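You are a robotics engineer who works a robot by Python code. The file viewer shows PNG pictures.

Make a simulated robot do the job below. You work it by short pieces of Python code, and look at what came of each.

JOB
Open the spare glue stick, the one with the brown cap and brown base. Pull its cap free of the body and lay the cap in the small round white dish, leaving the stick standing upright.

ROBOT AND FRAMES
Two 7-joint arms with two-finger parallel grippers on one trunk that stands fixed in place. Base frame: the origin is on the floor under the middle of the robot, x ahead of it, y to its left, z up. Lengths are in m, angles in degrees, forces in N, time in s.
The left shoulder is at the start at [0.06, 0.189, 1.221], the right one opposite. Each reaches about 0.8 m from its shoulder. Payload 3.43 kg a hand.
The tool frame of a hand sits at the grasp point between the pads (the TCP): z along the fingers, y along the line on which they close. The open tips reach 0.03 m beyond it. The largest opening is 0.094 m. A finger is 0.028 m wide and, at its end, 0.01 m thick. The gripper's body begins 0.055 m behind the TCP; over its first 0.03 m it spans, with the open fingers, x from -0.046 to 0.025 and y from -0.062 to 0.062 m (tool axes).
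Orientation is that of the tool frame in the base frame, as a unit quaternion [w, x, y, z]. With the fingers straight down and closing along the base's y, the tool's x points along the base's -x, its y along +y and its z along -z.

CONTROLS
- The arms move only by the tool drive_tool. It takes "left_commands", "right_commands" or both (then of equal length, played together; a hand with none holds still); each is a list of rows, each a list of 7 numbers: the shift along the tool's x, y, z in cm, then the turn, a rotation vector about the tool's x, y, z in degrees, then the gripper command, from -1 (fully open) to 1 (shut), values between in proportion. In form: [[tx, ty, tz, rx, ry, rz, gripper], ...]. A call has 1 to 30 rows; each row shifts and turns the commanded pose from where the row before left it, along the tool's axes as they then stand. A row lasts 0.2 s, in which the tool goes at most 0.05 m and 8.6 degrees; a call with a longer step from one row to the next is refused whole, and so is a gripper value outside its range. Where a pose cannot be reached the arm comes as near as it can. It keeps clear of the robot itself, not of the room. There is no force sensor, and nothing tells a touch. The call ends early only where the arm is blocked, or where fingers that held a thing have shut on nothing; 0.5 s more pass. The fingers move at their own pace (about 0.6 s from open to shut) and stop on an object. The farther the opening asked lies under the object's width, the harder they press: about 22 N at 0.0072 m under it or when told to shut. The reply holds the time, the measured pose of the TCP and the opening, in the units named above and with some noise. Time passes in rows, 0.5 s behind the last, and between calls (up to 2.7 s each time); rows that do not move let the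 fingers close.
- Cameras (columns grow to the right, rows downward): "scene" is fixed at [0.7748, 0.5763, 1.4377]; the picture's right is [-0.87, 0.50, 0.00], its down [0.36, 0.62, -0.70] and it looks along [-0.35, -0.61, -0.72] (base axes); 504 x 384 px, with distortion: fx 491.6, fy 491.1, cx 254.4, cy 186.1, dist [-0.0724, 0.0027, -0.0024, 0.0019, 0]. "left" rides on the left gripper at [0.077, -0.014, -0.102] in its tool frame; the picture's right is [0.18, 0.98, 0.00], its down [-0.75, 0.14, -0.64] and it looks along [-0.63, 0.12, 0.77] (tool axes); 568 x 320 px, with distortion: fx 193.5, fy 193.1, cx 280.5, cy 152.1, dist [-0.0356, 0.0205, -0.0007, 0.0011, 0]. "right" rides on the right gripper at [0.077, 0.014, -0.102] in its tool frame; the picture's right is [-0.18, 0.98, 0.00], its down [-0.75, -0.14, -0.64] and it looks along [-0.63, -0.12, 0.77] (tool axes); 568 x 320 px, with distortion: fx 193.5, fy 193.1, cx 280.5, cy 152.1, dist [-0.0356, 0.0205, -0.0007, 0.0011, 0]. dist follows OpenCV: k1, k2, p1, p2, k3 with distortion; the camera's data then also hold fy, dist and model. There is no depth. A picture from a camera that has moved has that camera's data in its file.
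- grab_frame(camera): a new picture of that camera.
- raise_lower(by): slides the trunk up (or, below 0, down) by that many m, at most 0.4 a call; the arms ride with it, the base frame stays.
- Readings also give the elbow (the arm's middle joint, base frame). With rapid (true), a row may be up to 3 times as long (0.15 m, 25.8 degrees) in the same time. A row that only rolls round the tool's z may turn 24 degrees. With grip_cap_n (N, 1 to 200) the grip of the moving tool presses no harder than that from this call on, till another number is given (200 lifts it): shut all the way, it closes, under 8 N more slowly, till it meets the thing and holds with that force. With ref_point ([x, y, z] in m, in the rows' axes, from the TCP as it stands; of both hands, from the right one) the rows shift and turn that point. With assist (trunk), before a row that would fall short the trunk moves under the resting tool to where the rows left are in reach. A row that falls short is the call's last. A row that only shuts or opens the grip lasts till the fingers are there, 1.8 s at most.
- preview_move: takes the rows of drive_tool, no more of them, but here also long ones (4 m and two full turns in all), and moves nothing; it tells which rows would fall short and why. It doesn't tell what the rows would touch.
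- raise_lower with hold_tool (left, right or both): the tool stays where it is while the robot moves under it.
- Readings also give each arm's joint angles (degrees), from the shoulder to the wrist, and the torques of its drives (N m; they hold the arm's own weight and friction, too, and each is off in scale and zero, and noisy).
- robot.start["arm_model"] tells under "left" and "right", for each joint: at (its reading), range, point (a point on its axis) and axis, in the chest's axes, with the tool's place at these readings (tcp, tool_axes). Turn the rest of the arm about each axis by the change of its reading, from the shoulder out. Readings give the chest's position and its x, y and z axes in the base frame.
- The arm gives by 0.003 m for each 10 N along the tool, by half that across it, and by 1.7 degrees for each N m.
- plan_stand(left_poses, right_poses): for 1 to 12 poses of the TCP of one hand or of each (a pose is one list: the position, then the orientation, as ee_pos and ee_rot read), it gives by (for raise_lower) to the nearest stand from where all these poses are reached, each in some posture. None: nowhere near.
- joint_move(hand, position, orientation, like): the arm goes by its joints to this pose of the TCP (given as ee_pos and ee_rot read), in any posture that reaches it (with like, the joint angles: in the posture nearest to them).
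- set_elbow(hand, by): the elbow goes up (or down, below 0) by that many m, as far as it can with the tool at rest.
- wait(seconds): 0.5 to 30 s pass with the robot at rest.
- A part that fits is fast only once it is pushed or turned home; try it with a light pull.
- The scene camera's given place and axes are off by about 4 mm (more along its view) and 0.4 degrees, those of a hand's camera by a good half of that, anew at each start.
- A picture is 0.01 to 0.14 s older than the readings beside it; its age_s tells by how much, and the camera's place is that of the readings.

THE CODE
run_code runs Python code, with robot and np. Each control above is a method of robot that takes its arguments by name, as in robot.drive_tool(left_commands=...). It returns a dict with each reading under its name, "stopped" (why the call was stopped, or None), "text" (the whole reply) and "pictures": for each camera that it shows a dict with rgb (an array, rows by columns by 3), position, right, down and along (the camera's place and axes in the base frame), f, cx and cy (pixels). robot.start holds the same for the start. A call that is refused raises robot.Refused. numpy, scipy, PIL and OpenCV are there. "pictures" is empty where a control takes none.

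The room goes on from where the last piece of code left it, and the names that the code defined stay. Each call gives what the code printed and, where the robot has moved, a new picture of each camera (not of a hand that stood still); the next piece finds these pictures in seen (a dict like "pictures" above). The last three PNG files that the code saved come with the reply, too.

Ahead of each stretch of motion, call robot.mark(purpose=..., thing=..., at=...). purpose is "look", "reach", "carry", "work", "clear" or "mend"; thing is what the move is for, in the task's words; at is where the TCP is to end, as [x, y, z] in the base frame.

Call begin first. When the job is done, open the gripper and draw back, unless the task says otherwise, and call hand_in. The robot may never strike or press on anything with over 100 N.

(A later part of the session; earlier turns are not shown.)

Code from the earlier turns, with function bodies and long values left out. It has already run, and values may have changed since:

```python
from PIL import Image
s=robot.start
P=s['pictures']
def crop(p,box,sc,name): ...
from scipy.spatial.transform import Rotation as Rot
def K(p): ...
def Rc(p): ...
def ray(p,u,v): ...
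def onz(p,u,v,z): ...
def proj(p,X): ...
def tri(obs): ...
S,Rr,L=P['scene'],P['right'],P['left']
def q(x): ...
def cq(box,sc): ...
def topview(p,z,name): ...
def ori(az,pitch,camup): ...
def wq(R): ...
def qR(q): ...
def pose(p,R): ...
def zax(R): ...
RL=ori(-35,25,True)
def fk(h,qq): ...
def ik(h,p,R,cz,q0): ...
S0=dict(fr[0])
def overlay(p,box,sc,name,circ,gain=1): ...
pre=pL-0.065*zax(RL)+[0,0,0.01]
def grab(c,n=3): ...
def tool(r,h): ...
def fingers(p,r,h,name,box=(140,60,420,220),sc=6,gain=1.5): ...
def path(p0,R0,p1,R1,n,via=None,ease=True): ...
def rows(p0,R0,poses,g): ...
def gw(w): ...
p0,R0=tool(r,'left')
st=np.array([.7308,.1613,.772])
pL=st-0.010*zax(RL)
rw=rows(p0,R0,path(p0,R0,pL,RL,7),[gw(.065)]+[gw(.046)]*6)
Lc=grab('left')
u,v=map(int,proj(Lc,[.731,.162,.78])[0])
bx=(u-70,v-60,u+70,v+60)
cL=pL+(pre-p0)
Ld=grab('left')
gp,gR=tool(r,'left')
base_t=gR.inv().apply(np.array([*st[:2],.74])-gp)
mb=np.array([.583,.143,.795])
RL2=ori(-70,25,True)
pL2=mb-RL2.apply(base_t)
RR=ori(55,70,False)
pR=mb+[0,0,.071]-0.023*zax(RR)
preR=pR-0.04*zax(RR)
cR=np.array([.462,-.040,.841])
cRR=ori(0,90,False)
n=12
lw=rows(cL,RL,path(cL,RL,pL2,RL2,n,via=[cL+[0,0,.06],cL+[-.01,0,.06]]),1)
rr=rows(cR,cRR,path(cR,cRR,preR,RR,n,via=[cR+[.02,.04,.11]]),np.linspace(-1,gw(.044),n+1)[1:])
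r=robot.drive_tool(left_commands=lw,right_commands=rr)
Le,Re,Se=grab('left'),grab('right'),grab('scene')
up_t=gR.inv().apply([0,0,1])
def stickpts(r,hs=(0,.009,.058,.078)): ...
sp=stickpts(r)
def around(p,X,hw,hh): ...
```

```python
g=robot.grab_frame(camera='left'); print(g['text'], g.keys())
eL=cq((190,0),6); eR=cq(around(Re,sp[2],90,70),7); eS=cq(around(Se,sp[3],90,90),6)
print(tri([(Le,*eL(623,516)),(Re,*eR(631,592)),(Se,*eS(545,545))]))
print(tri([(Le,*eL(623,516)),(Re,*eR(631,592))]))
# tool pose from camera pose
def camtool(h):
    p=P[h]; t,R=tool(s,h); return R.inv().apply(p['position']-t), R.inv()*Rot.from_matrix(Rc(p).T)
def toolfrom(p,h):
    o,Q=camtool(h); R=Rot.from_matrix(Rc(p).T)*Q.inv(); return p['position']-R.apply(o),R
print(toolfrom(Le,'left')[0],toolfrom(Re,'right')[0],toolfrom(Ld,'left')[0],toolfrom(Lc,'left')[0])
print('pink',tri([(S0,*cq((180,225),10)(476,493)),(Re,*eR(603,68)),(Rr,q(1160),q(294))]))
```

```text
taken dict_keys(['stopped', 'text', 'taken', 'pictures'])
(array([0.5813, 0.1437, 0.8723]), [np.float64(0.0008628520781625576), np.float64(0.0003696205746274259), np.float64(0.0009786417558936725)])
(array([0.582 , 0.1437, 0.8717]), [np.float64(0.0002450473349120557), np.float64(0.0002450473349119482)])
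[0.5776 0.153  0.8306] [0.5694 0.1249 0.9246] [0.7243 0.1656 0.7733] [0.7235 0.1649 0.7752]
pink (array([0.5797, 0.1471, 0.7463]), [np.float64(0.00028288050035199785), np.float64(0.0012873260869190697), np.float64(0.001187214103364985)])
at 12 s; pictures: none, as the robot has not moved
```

```python
pR=np.array([.5812,.1447,.8655])-0.023*zax(RR)
robot.mark(purpose='reach',thing='cap of the spare glue stick',at=list(map(float,pR)))
r=robot.drive_tool(right_commands=rows(preR,RR,path(preR,RR,pR,RR,4),np.linspace(gw(.044),gw(.034),4))); print(pR,r['text'])
Lf,Rf,Sf=grab('left'),grab('right'),grab('scene')
sp=stickpts(r); t,R=tool(r,'right'); print([R.inv().apply(x-t) for x in sp])
overlay(Lf,(190,0,390,180),6,'a.png',[],1.3)
overlay(Rf,around(Rf,sp[2],90,70),7,'b.png',[],1.5)
overlay(Sf,around(Sf,sp[3],50,50),10,'c.png',[],1.)
```

```text
[0.5767 0.1383 0.8871] time_s: 13.7
left_ee_pos: [0.5774, 0.1535, 0.8295]
left_ee_rot: [0.308, 0.691, -0.484, 0.44]
left_gripper_width: 0.0211
left_joint angles: [16.9, 60.8, 20.3, 67.1, -101.3, -67.3, -145.5]
left_joint torques: [-0.17, -19.39, -12.64, -3.01, 0.46, -1.19, -0.03]
left_elbow: [0.3506, 0.2744, 1.1294]
right_ee_pos: [0.575, 0.1372, 0.8888]
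right_ee_rot: [0.154, -0.453, 0.874, 0.081]
right_gripper_width: 0.0342
right_joint angles: [-29.4, 52.2, 19.2, 46.1, 12.3, 44.7, -32.8]
right_joint torques: [-0.75, -15.53, -11.3, -4.25, 0.26, -0.04, -0.11]
right_elbow: [0.3085, -0.0477, 1.177]
right joints allow a turn about the tool's z of: [200.0, -140.0]
trunk travel left (down, up): [-0.633, 0.357]
chest position: [0.0042, 0.0012, 1.0623]
chest axes: [[1.0, 0.0, -0.0026], [0.0, 1.0, -0.0012], [0.0026, 0.0012, 1.0]]
[array([ 0.0227, -0.0001,  0.0904]), array([ 0.0196, -0.    ,  0.0819]), array([0.0027, 0.0001, 0.0359]), array([-0.0042,  0.0002,  0.0172])]
at 14 s; pictures: scene, right, a.png, b.png, c.png
```

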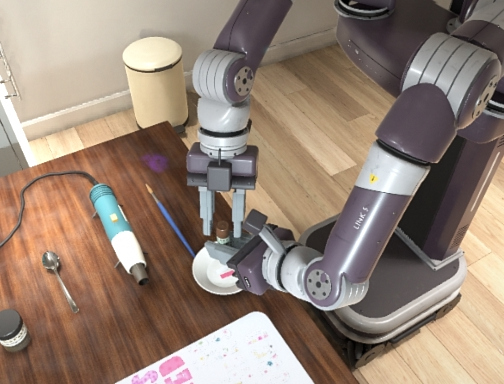

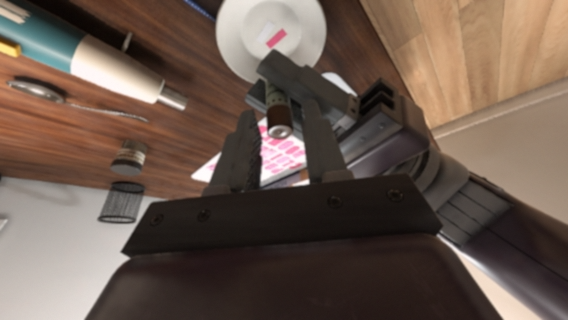

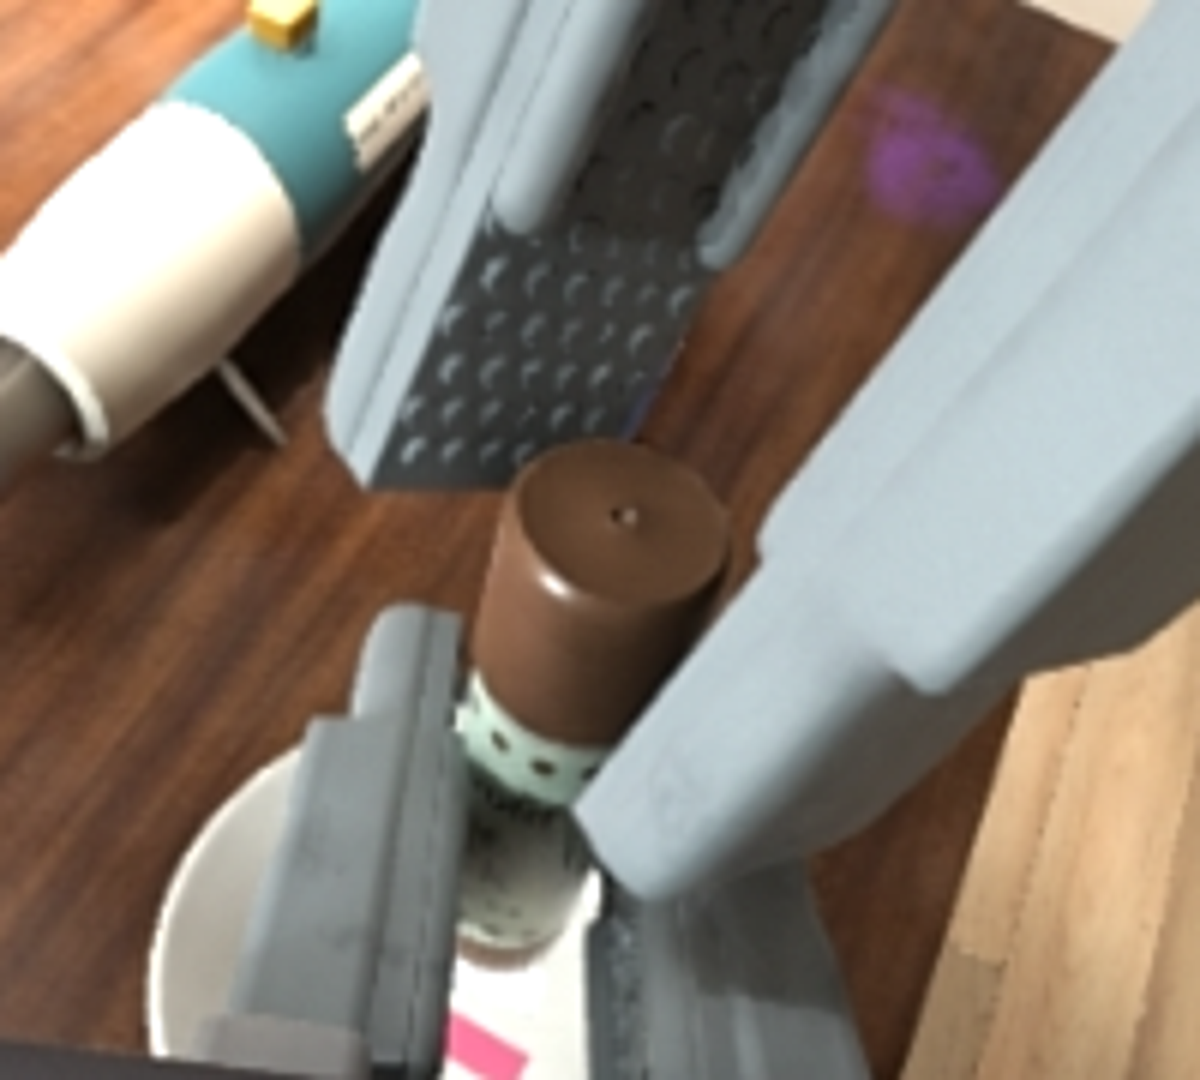

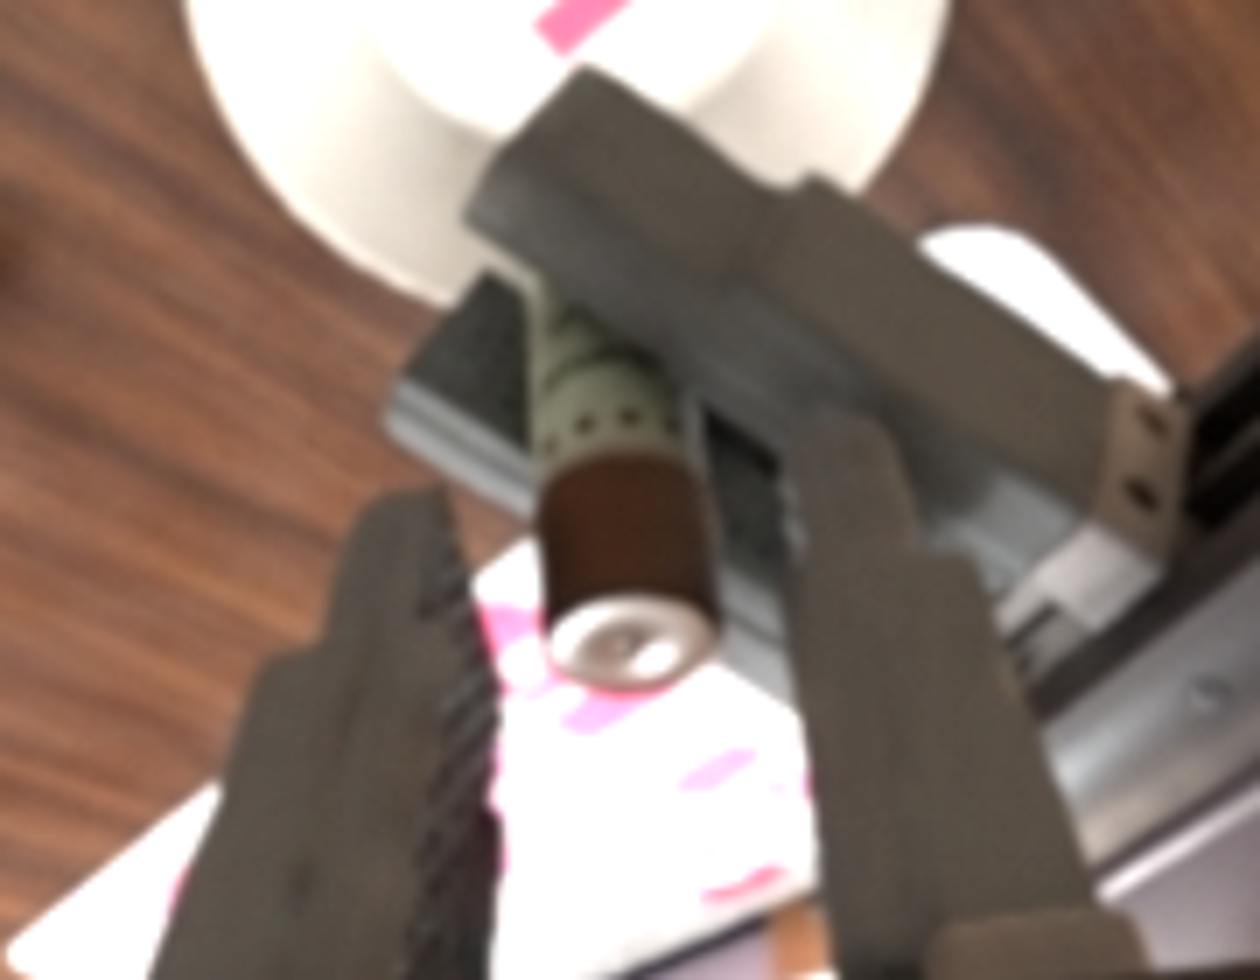

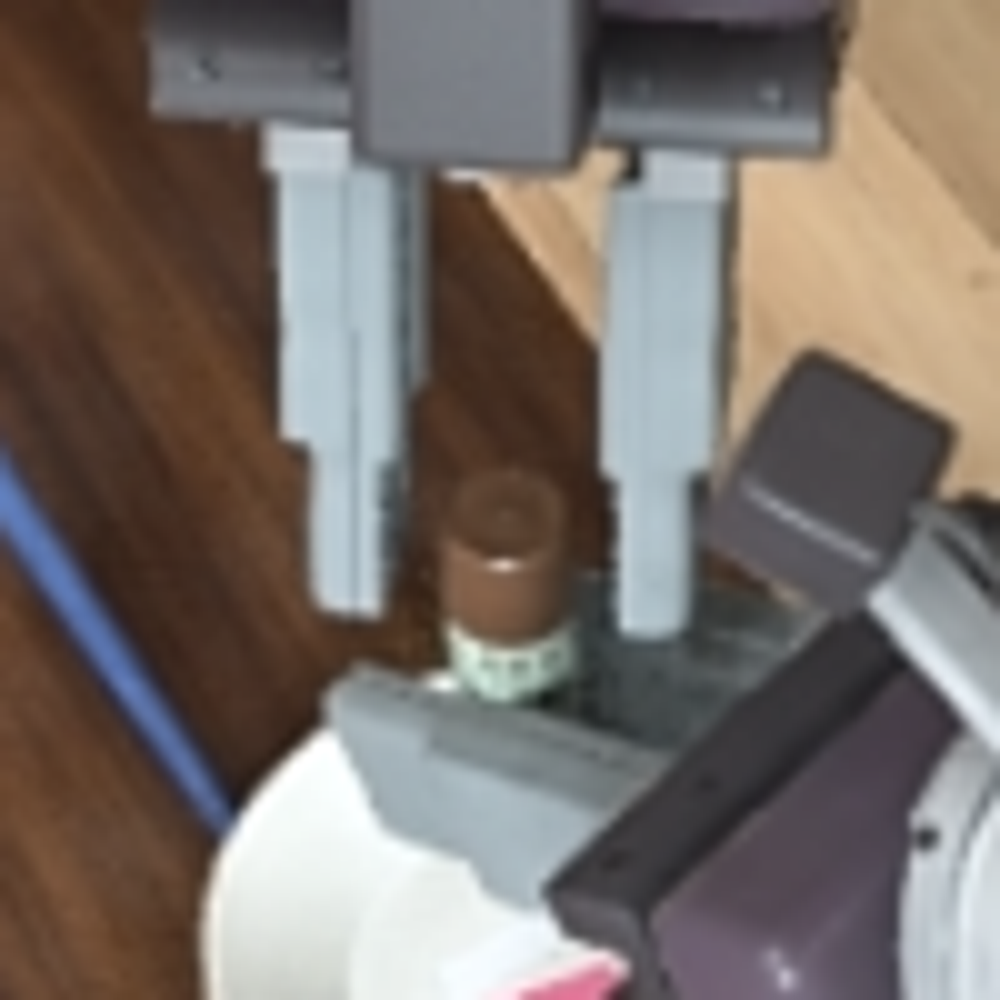

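```python
pR2=pR+0.0025*zax(RR)
r=robot.drive_tool(right_commands=[[0,0,.25,0,0,0,gw(.028)],[0]*6+[1]]); print(r['text']); rc=r
Rg=grab('right'); Lg=grab('left')
assert 0.016<r['right_gripper_width']<0.024
pU=pR2+[0,0,.042]
robot.mark(purpose='work',thing='cap of the spare glue stick',at=list(map(float,pU)))
ps=[(pR2+[0,0,h],RR) for h in (.002,.005,.008,.012,.016,.021,.027,.034,.040,.042)]
r=robot.drive_tool(right_commands=rows(pR2,RR,ps,1)); print(r['text'])
Lh,Rh,Sh=grab('left'),grab('right'),grab('scene')
overlay(Lh,(190,0,390,180),6,'a.png',[(x,.0105) for x in stickpts(r)],1.3)
overlay(Rh,around(Rf,sp[2],90,70),7,'b.png',[],1.5)
overlay(Sh,around(Sf,sp[3],50,50),10,'c.png',[],1.)
```

```text
time_s: 14.4
left_ee_pos: [0.5773, 0.1539, 0.8291]
left_ee_rot: [0.308, 0.691, -0.484, 0.44]
left_gripper_width: 0.0211
left_joint angles: [16.9, 60.9, 20.3, 67.1, -101.3, -67.3, -145.5]
left_joint torques: [-1.27, -20.35, -14.57, -3.78, 0.52, -1.81, 0.07]
left_elbow: [0.3488, 0.2755, 1.1308]
right_ee_pos: [0.5763, 0.1378, 0.8879]
right_ee_rot: [0.154, -0.454, 0.874, 0.081]
right_gripper_width: 0.0194
right_joint angles: [-29.5, 52.7, 19.0, 45.8, 12.1, 44.8, -32.7]
right_joint torques: [-1.18, -13.88, -10.86, -4.29, 0.37, 0.02, -0.06]
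right_elbow: [0.3117, -0.0473, 1.1753]
right joints allow a turn about the tool's z of: [200.0, -140.0]
trunk travel left (down, up): [-0.633, 0.357]
chest position: [0.0042, 0.0012, 1.0623]
chest axes: [[1.0, 0.0, -0.0025], [0.0, 1.0, -0.0012], [0.0025, 0.0012, 1.0]]
time_s: 16.6
left_ee_pos: [0.5773, 0.1535, 0.8295]
left_ee_rot: [0.308, 0.691, -0.484, 0.44]
left_gripper_width: 0.0207
left_joint angles: [16.9, 60.8, 20.3, 67.1, -101.3, -67.3, -145.5]
left_joint torques: [-0.47, -19.62, -13.1, -3.15, 0.5, -1.16, 0.0]
left_elbow: [0.3478, 0.2749, 1.1338]
right_ee_pos: [0.5767, 0.1394, 0.9275]
right_ee_rot: [0.153, -0.454, 0.874, 0.082]
right_gripper_width: 0.0
right_joint angles: [-29.5, 50.1, 16.9, 45.9, 11.3, 49.3, -31.4]
right_joint torques: [-0.05, -15.04, -11.72, -4.61, 0.2, -0.04, -0.07]
right_elbow: [0.3033, -0.0486, 1.1949]
right joints allow a turn about the tool's z of: [200.0, -140.0]
trunk travel left (down, up): [-0.635, 0.355]
chest position: [0.0041, 0.0012, 1.0623]
chest axes: [[1.0, 0.0, -0.0024], [0.0, 1.0, -0.0012], [0.0024, 0.0012, 1.0]]
stopped in row 10 (right hand): the held thing left the tool; the commanded pose is now the measured one
at 17 s; pictures: scene, right, a.png, b.png, c.png
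```

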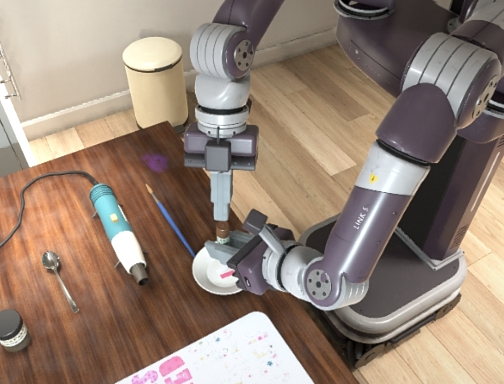

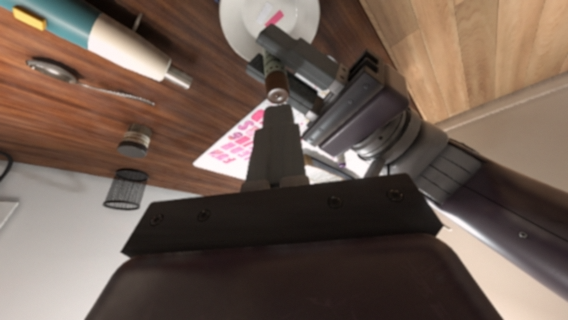

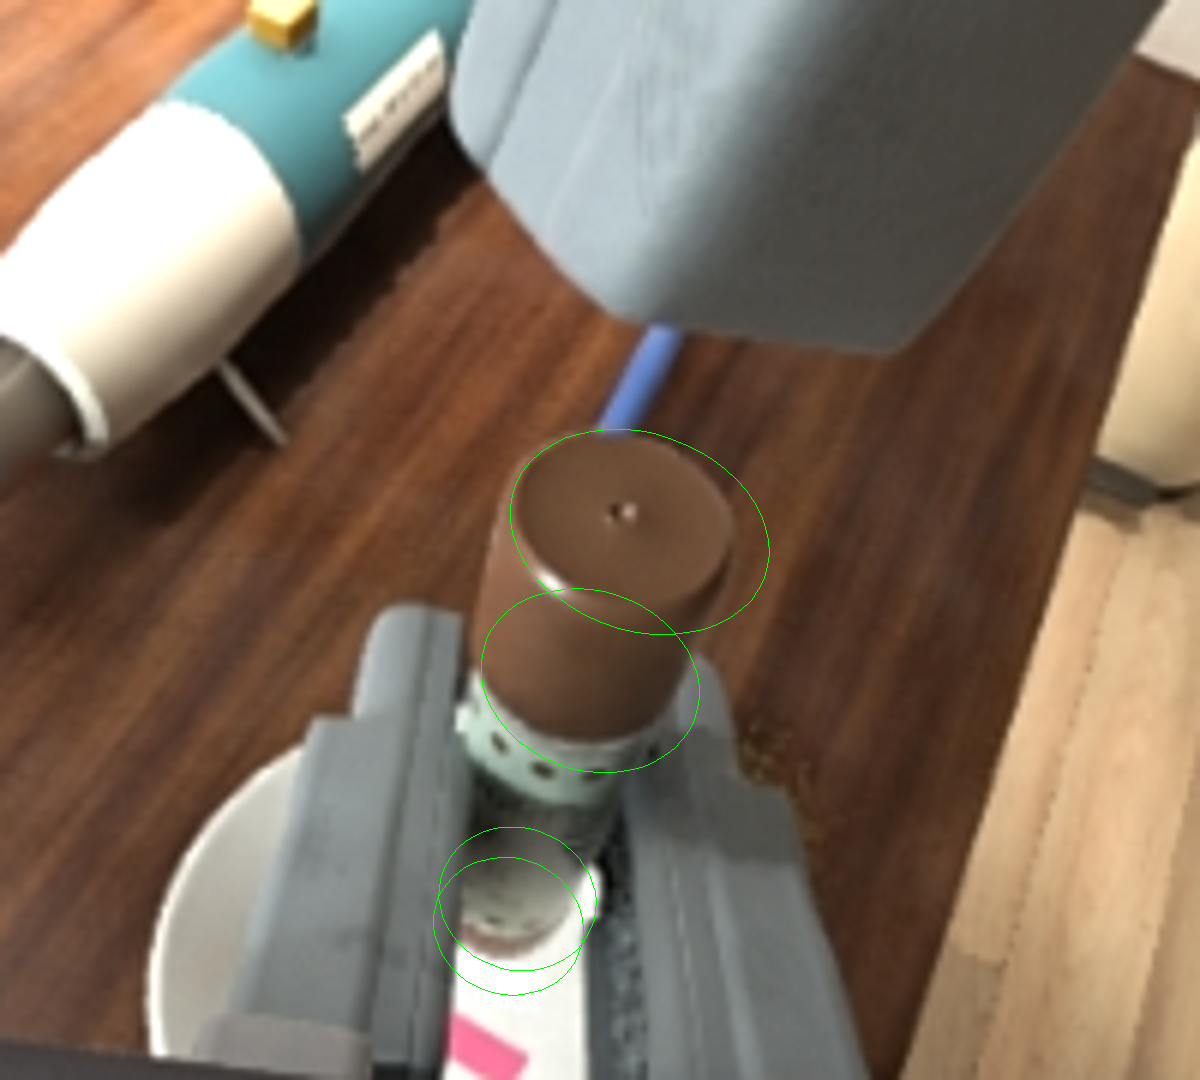

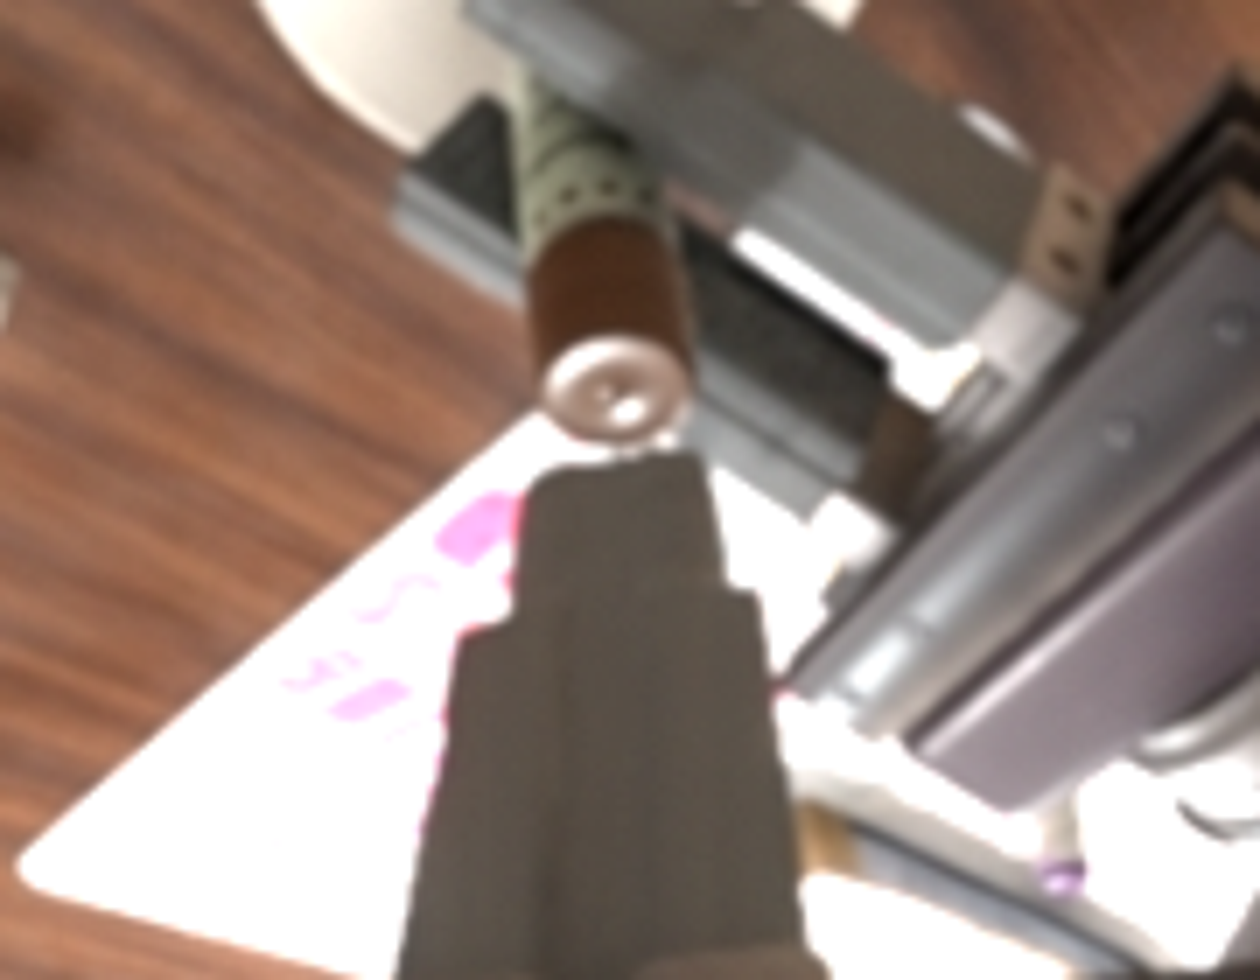

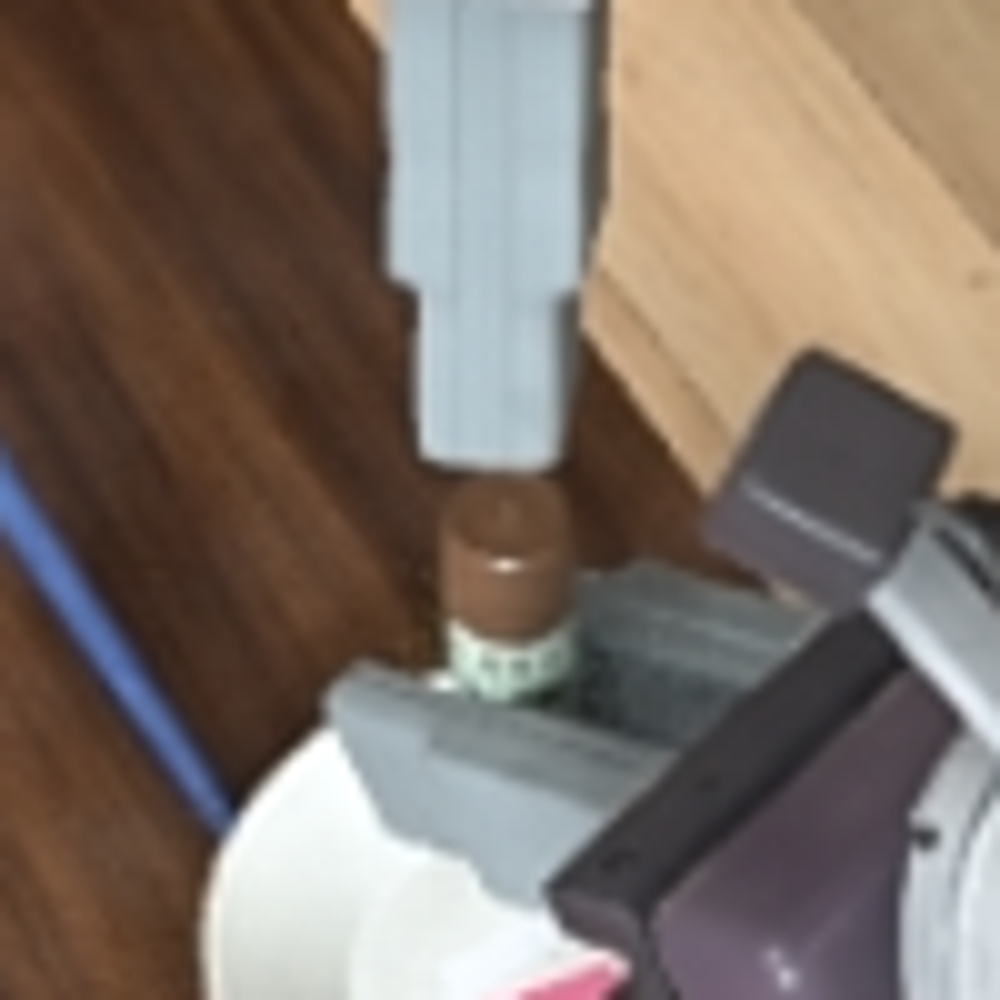

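```python
def strip(ps,box,sc,name,gain=1.4):
    ims=[np.array(Image.fromarray(np.clip(p['rgb']*gain,0,255).astype(np.uint8)).crop(box).resize(((box[2]-box[0])*sc,(box[3]-box[1])*sc),Image.BICUBIC)) for p in ps]
    Image.fromarray(np.hstack(ims)).save(name)
Lh=grab('left',8)
strip([Le,Lg,Lh],(255,60,325,170),9,'a.png')
strip([Rf,Rg],(235,75,335,165),9,'b.png',2.)
strip([Lg],(190,0,420,180),6,'c.png')
```

```text
at 17 s; pictures: a.png, b.png, c.png
```

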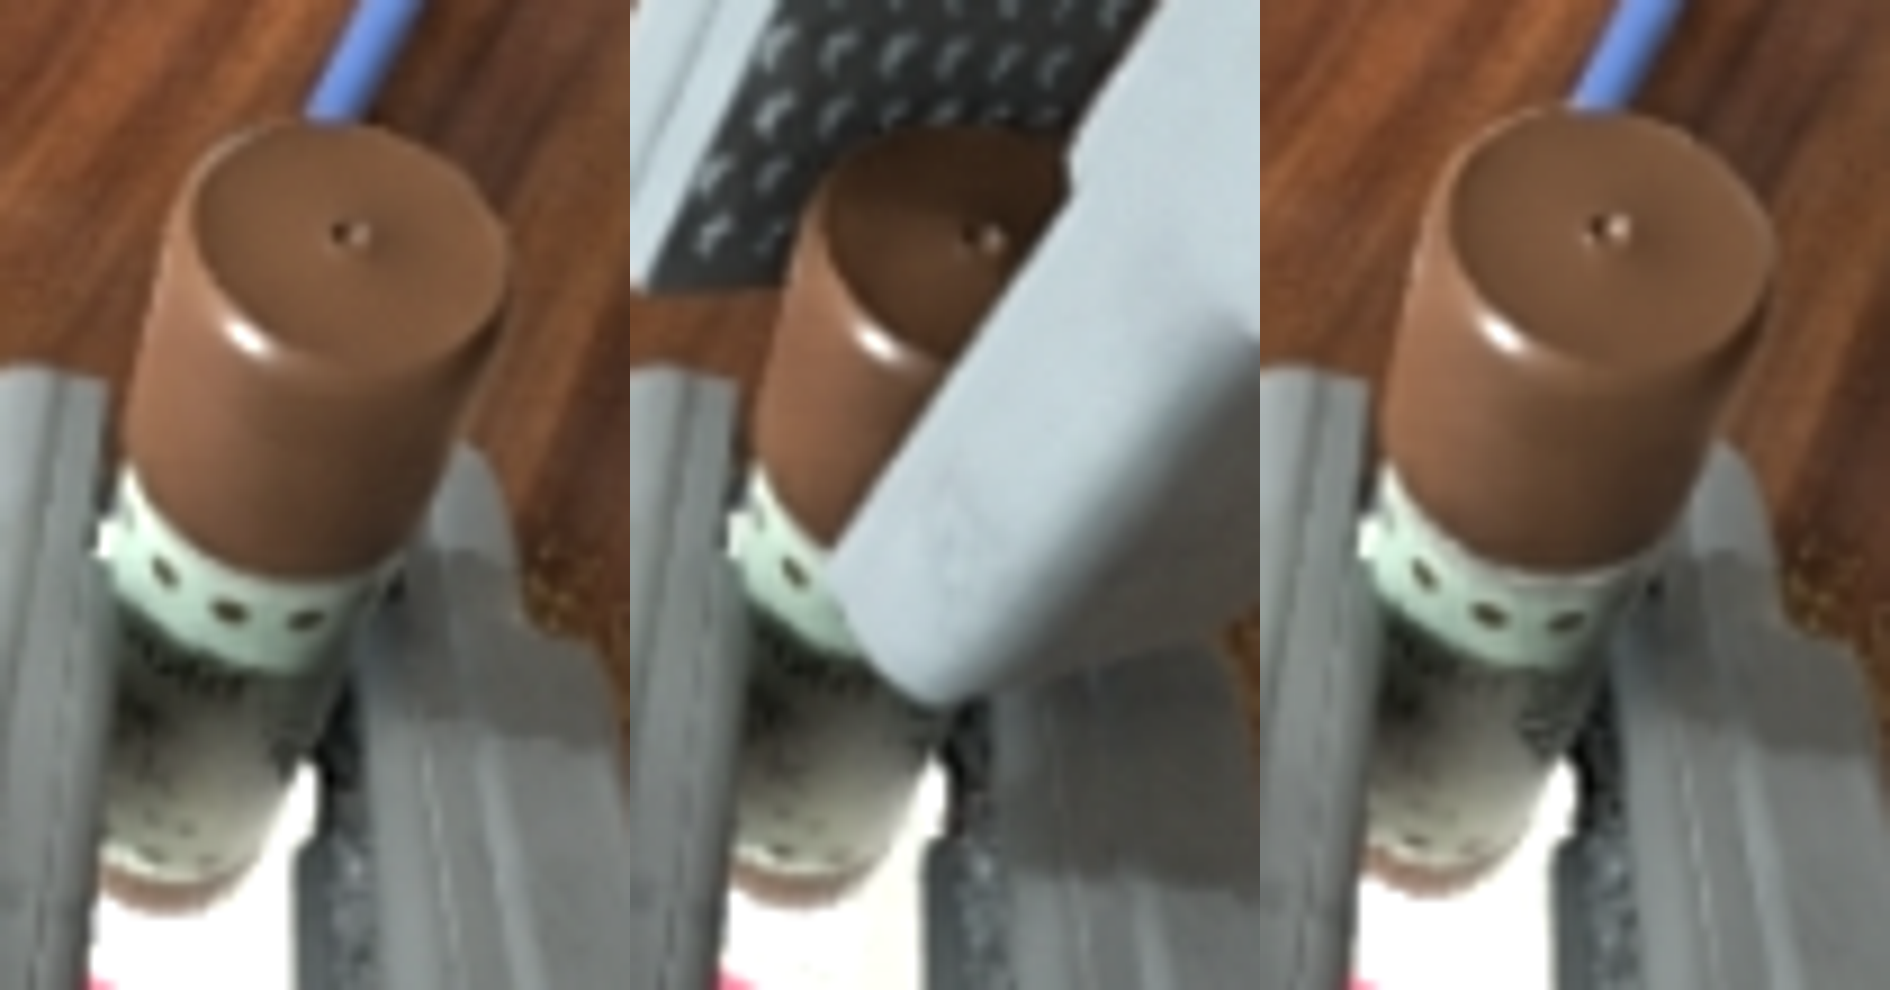

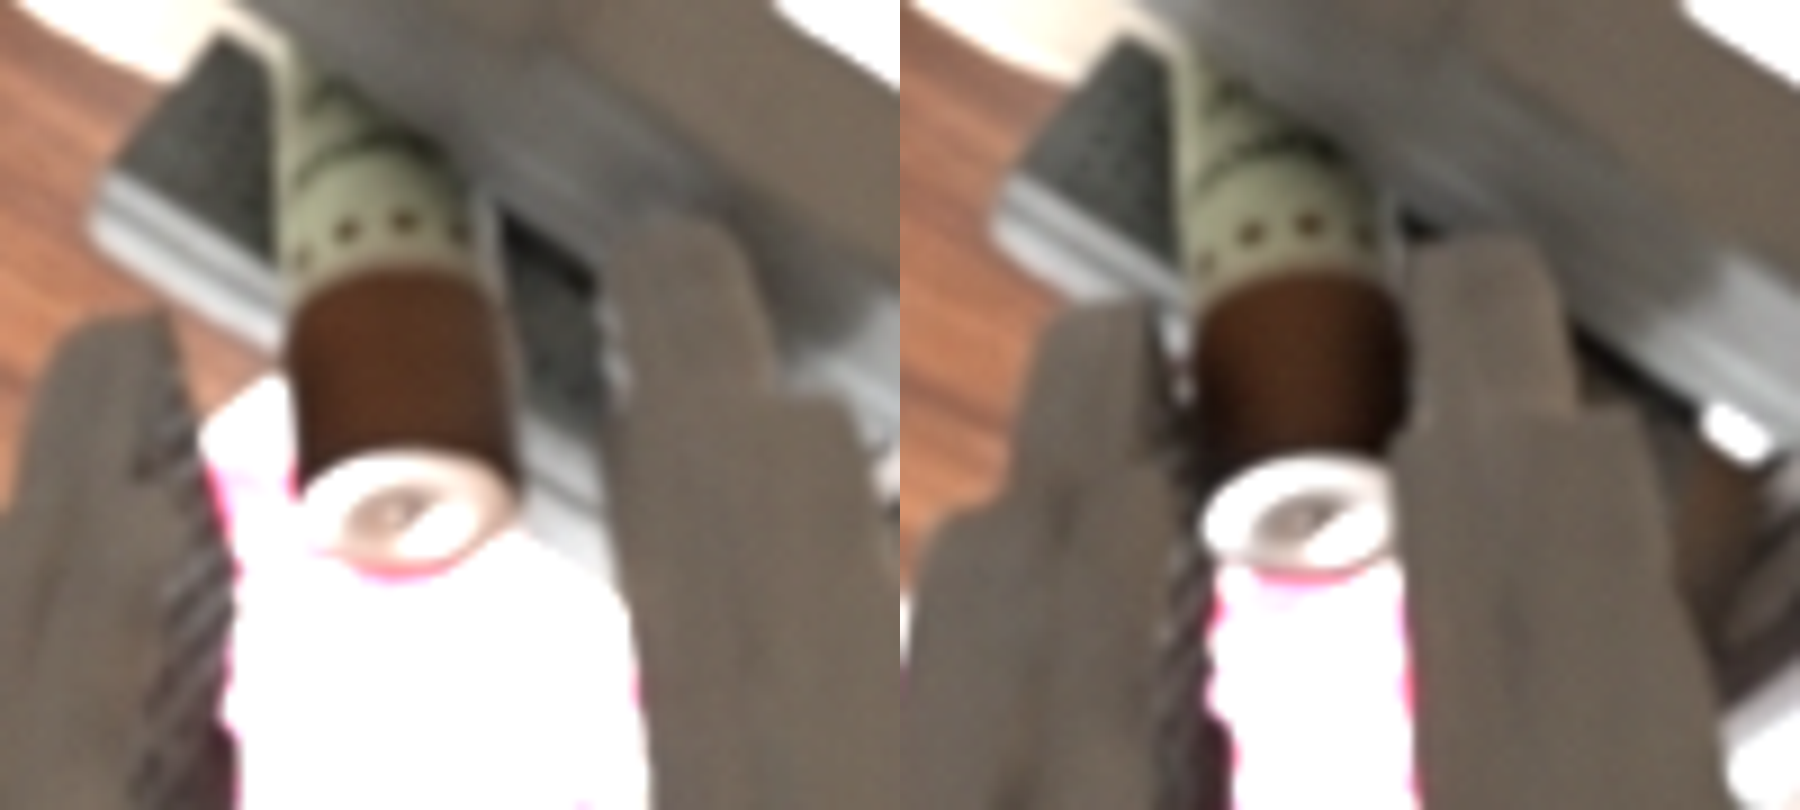

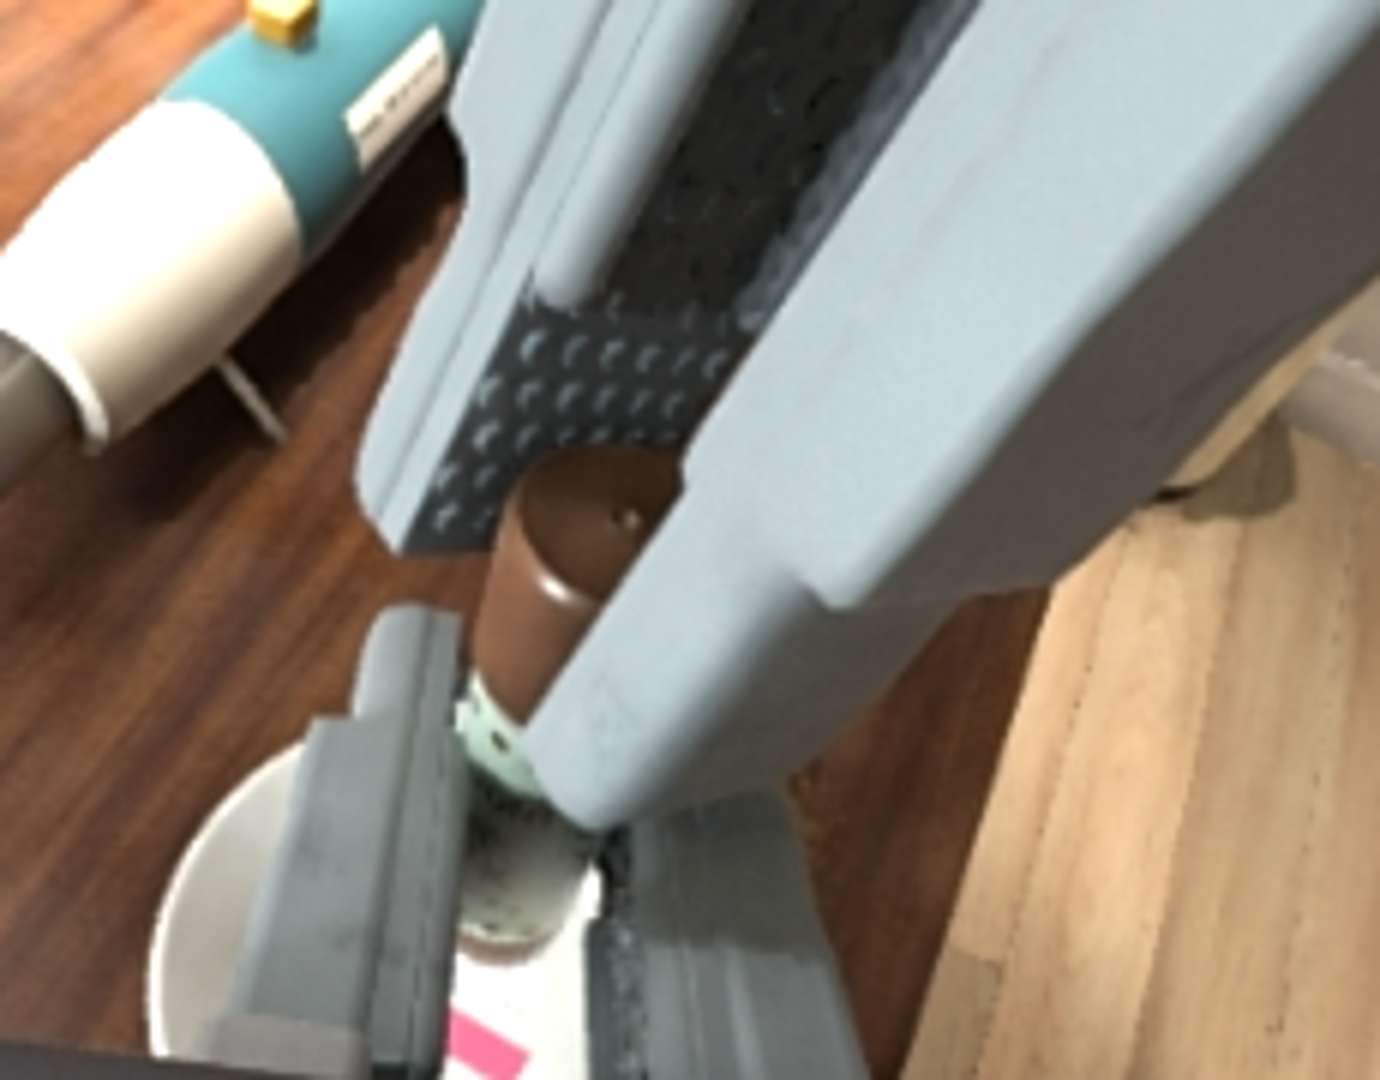

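```python
fR=cq(around(Rf,sp[2],90,70),7); fS=cq(around(Sf,sp[3],50,50),10)
print(tri([(Lh,*eL(622,511)),(Rh,*fR(611,394)),(Sh,*fS(507,516))]), tri([(Lf,*eL(623,516)),(Rf,*fR(627,640)),(Sf,*fS(505,514))]))
cR,cRR=tool(r,'right'); r_free=r
pG=np.array([.5762,.1396,.8842])
robot.mark(purpose='mend',thing='cap of the spare glue stick',at=list(map(float,pG)))
r=robot.drive_tool(right_commands=[[0]*6+[gw(.034)]]+rows(cR,cRR,path(cR,cRR,pG,RR,5),gw(.034))); print(r['text'])
Li,Ri=grab('left'),grab('right'); r_open=r
strip([Lf,Li],(230,30,380,170),6,'a.png'); strip([Rf,Ri],(235,75,335,165),9,'b.png',2.)
```

```text
(array([0.5819, 0.1457, 0.8743]), [np.float64(0.0006326795894438194), np.float64(0.0002269093970137228), np.float64(0.0005261979712939713)]) (array([0.5821, 0.1447, 0.873 ]), [np.float64(0.0002842793678278701), np.float64(0.0007036778003088396), np.float64(0.0005739671064236896)])
time_s: 18.4
left_ee_pos: [0.5774, 0.1535, 0.8294]
left_ee_rot: [0.308, 0.691, -0.484, 0.44]
left_gripper_width: 0.0207
left_joint angles: [16.9, 60.8, 20.3, 67.1, -101.3, -67.3, -145.5]
left_joint torques: [-0.1, -19.38, -13.2, -3.53, 0.47, -1.33, -0.01]
left_elbow: [0.3478, 0.2749, 1.1338]
right_ee_pos: [0.5763, 0.1381, 0.8836]
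right_ee_rot: [0.153, -0.454, 0.874, 0.081]
right_gripper_width: 0.0344
right_joint angles: [-29.5, 53.1, 19.1, 45.8, 12.2, 44.4, -32.8]
right_joint torques: [-0.38, -15.75, -11.17, -4.12, 0.32, -0.09, -0.14]
right_elbow: [0.3099, -0.051, 1.1734]
right joints allow a turn about the tool's z of: [200.0, -140.0]
trunk travel left (down, up): [-0.635, 0.355]
chest position: [0.0033, 0.0012, 1.0627]
chest axes: [[1.0, 0.0, -0.0026], [0.0, 1.0, -0.0012], [0.0026, 0.0012, 1.0]]
at 18 s; pictures: scene, right, a.png, b.png
```

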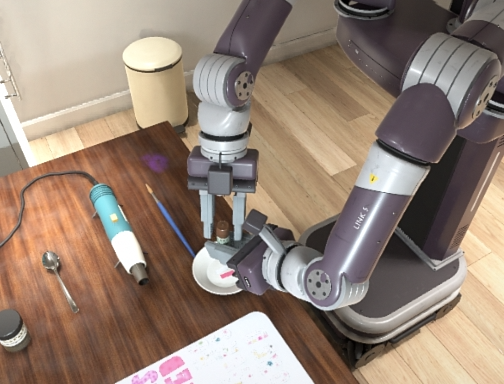

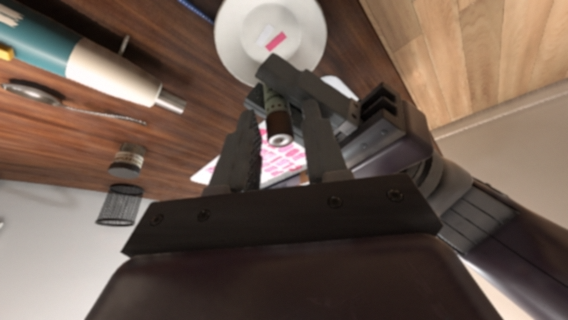

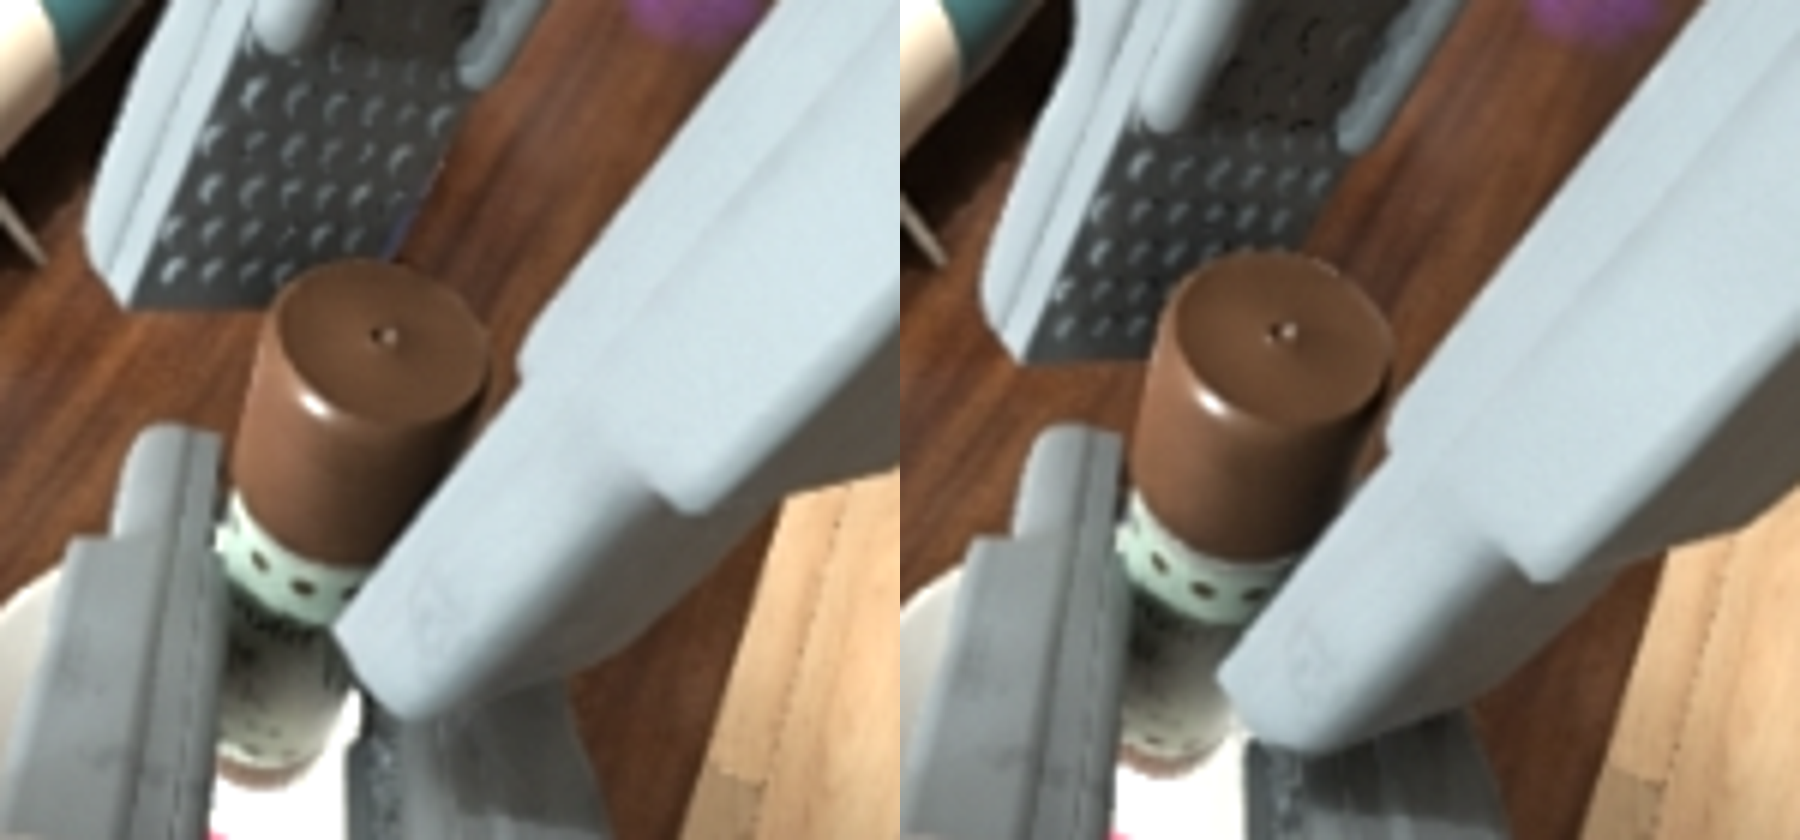

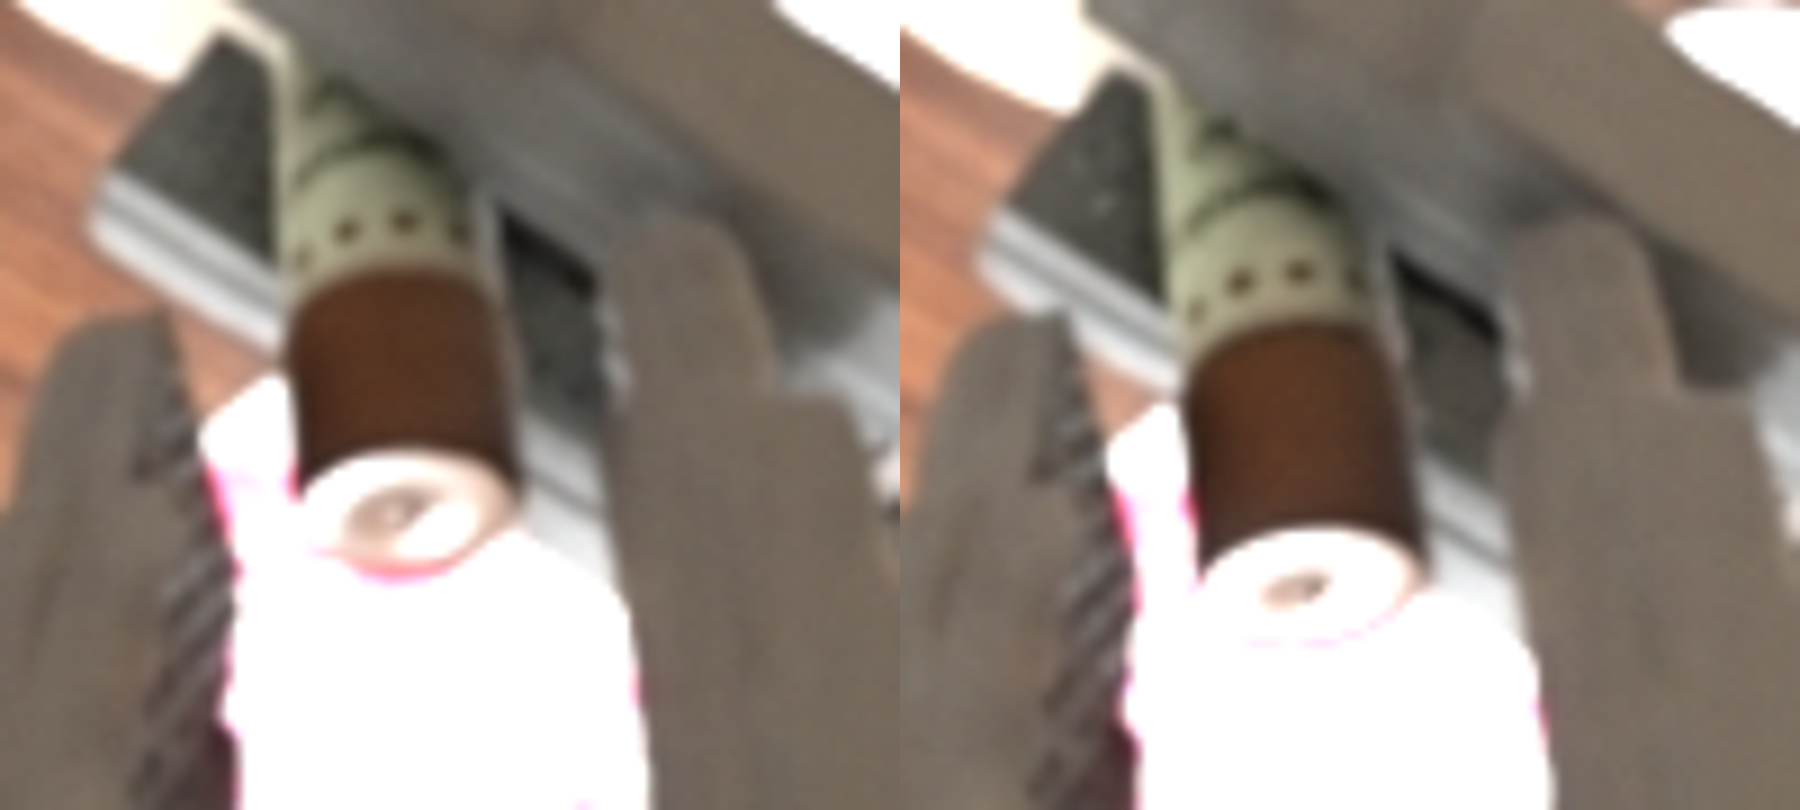

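```python
def force(r,h,r0):
    qq=np.array(r[h+'_joint angles']); J=np.array([(fk(h,qq+np.eye(7)[i]*.01)[0]-fk(h,qq)[0])/np.radians(.01) for i in range(7)])
    dt=np.array(r[h+'_joint torques'])-r0[h+'_joint torques']; W=1/np.array([.4,.6,.5,.3,.1,.1,.1])
    return np.linalg.lstsq(J*W[:,None],-dt*W,rcond=None)[0].round(1)
def rep(r):
    print(r['time_s'],r['stopped'])
    for h in ('left','right'): print(' ',h,r[h+'_ee_pos'],r[h+'_ee_rot'],r[h+'_gripper_width'],'F',force(r,h,r_open),r[h+'_joint torques'])
r=robot.drive_tool(right_commands=[[0]*6+[1]]); rep(r); Rj=grab('right'); Lj=grab('left')
robot.mark(purpose='work',thing='cap of the spare glue stick',at=list(map(float,pG+[0,0,.042])))
ps=[(pG+[0,0,h],RR) for h in np.arange(1,7)*.001]
r=robot.drive_tool(right_commands=rows(pG,RR,ps,1)); rep(r); cR,cRR=ps[-1]
Lk,Rk=grab('left'),grab('right')
strip([Lj,Lk],(230,30,380,170),6,'a.png'); strip([Rj,Rk],(235,75,335,165),9,'b.png',2.)
```

```text
19.1 None
  left [0.5773, 0.1536, 0.8295] [0.309, 0.69, -0.485, 0.44] 0.0206 F [-0.7 -0.2  0.7] [0.0, -19.33, -13.36, -3.47, 0.51, -1.13, 0.0]
  right [0.5771, 0.1384, 0.8839] [0.155, -0.454, 0.874, 0.076] 0.0197 F [ 0.6 -0.1 -0.1] [-0.88, -15.26, -11.3, -4.25, 0.3, 0.04, -0.1]
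20.6 None
  left [0.5774, 0.1534, 0.8295] [0.309, 0.69, -0.485, 0.44] 0.0206 F [-0.4 -1.1  0.7] [0.49, -19.26, -13.39, -3.32, 0.5, -1.06, 0.02]
  right [0.5763, 0.1373, 0.8878] [0.154, -0.455, 0.874, 0.077] 0.0197 F [ 0.7  1.  -0.7] [-0.34, -15.26, -11.53, -4.34, 0.18, 0.11, -0.08]
at 21 s; pictures: scene, right, a.png, b.png
```

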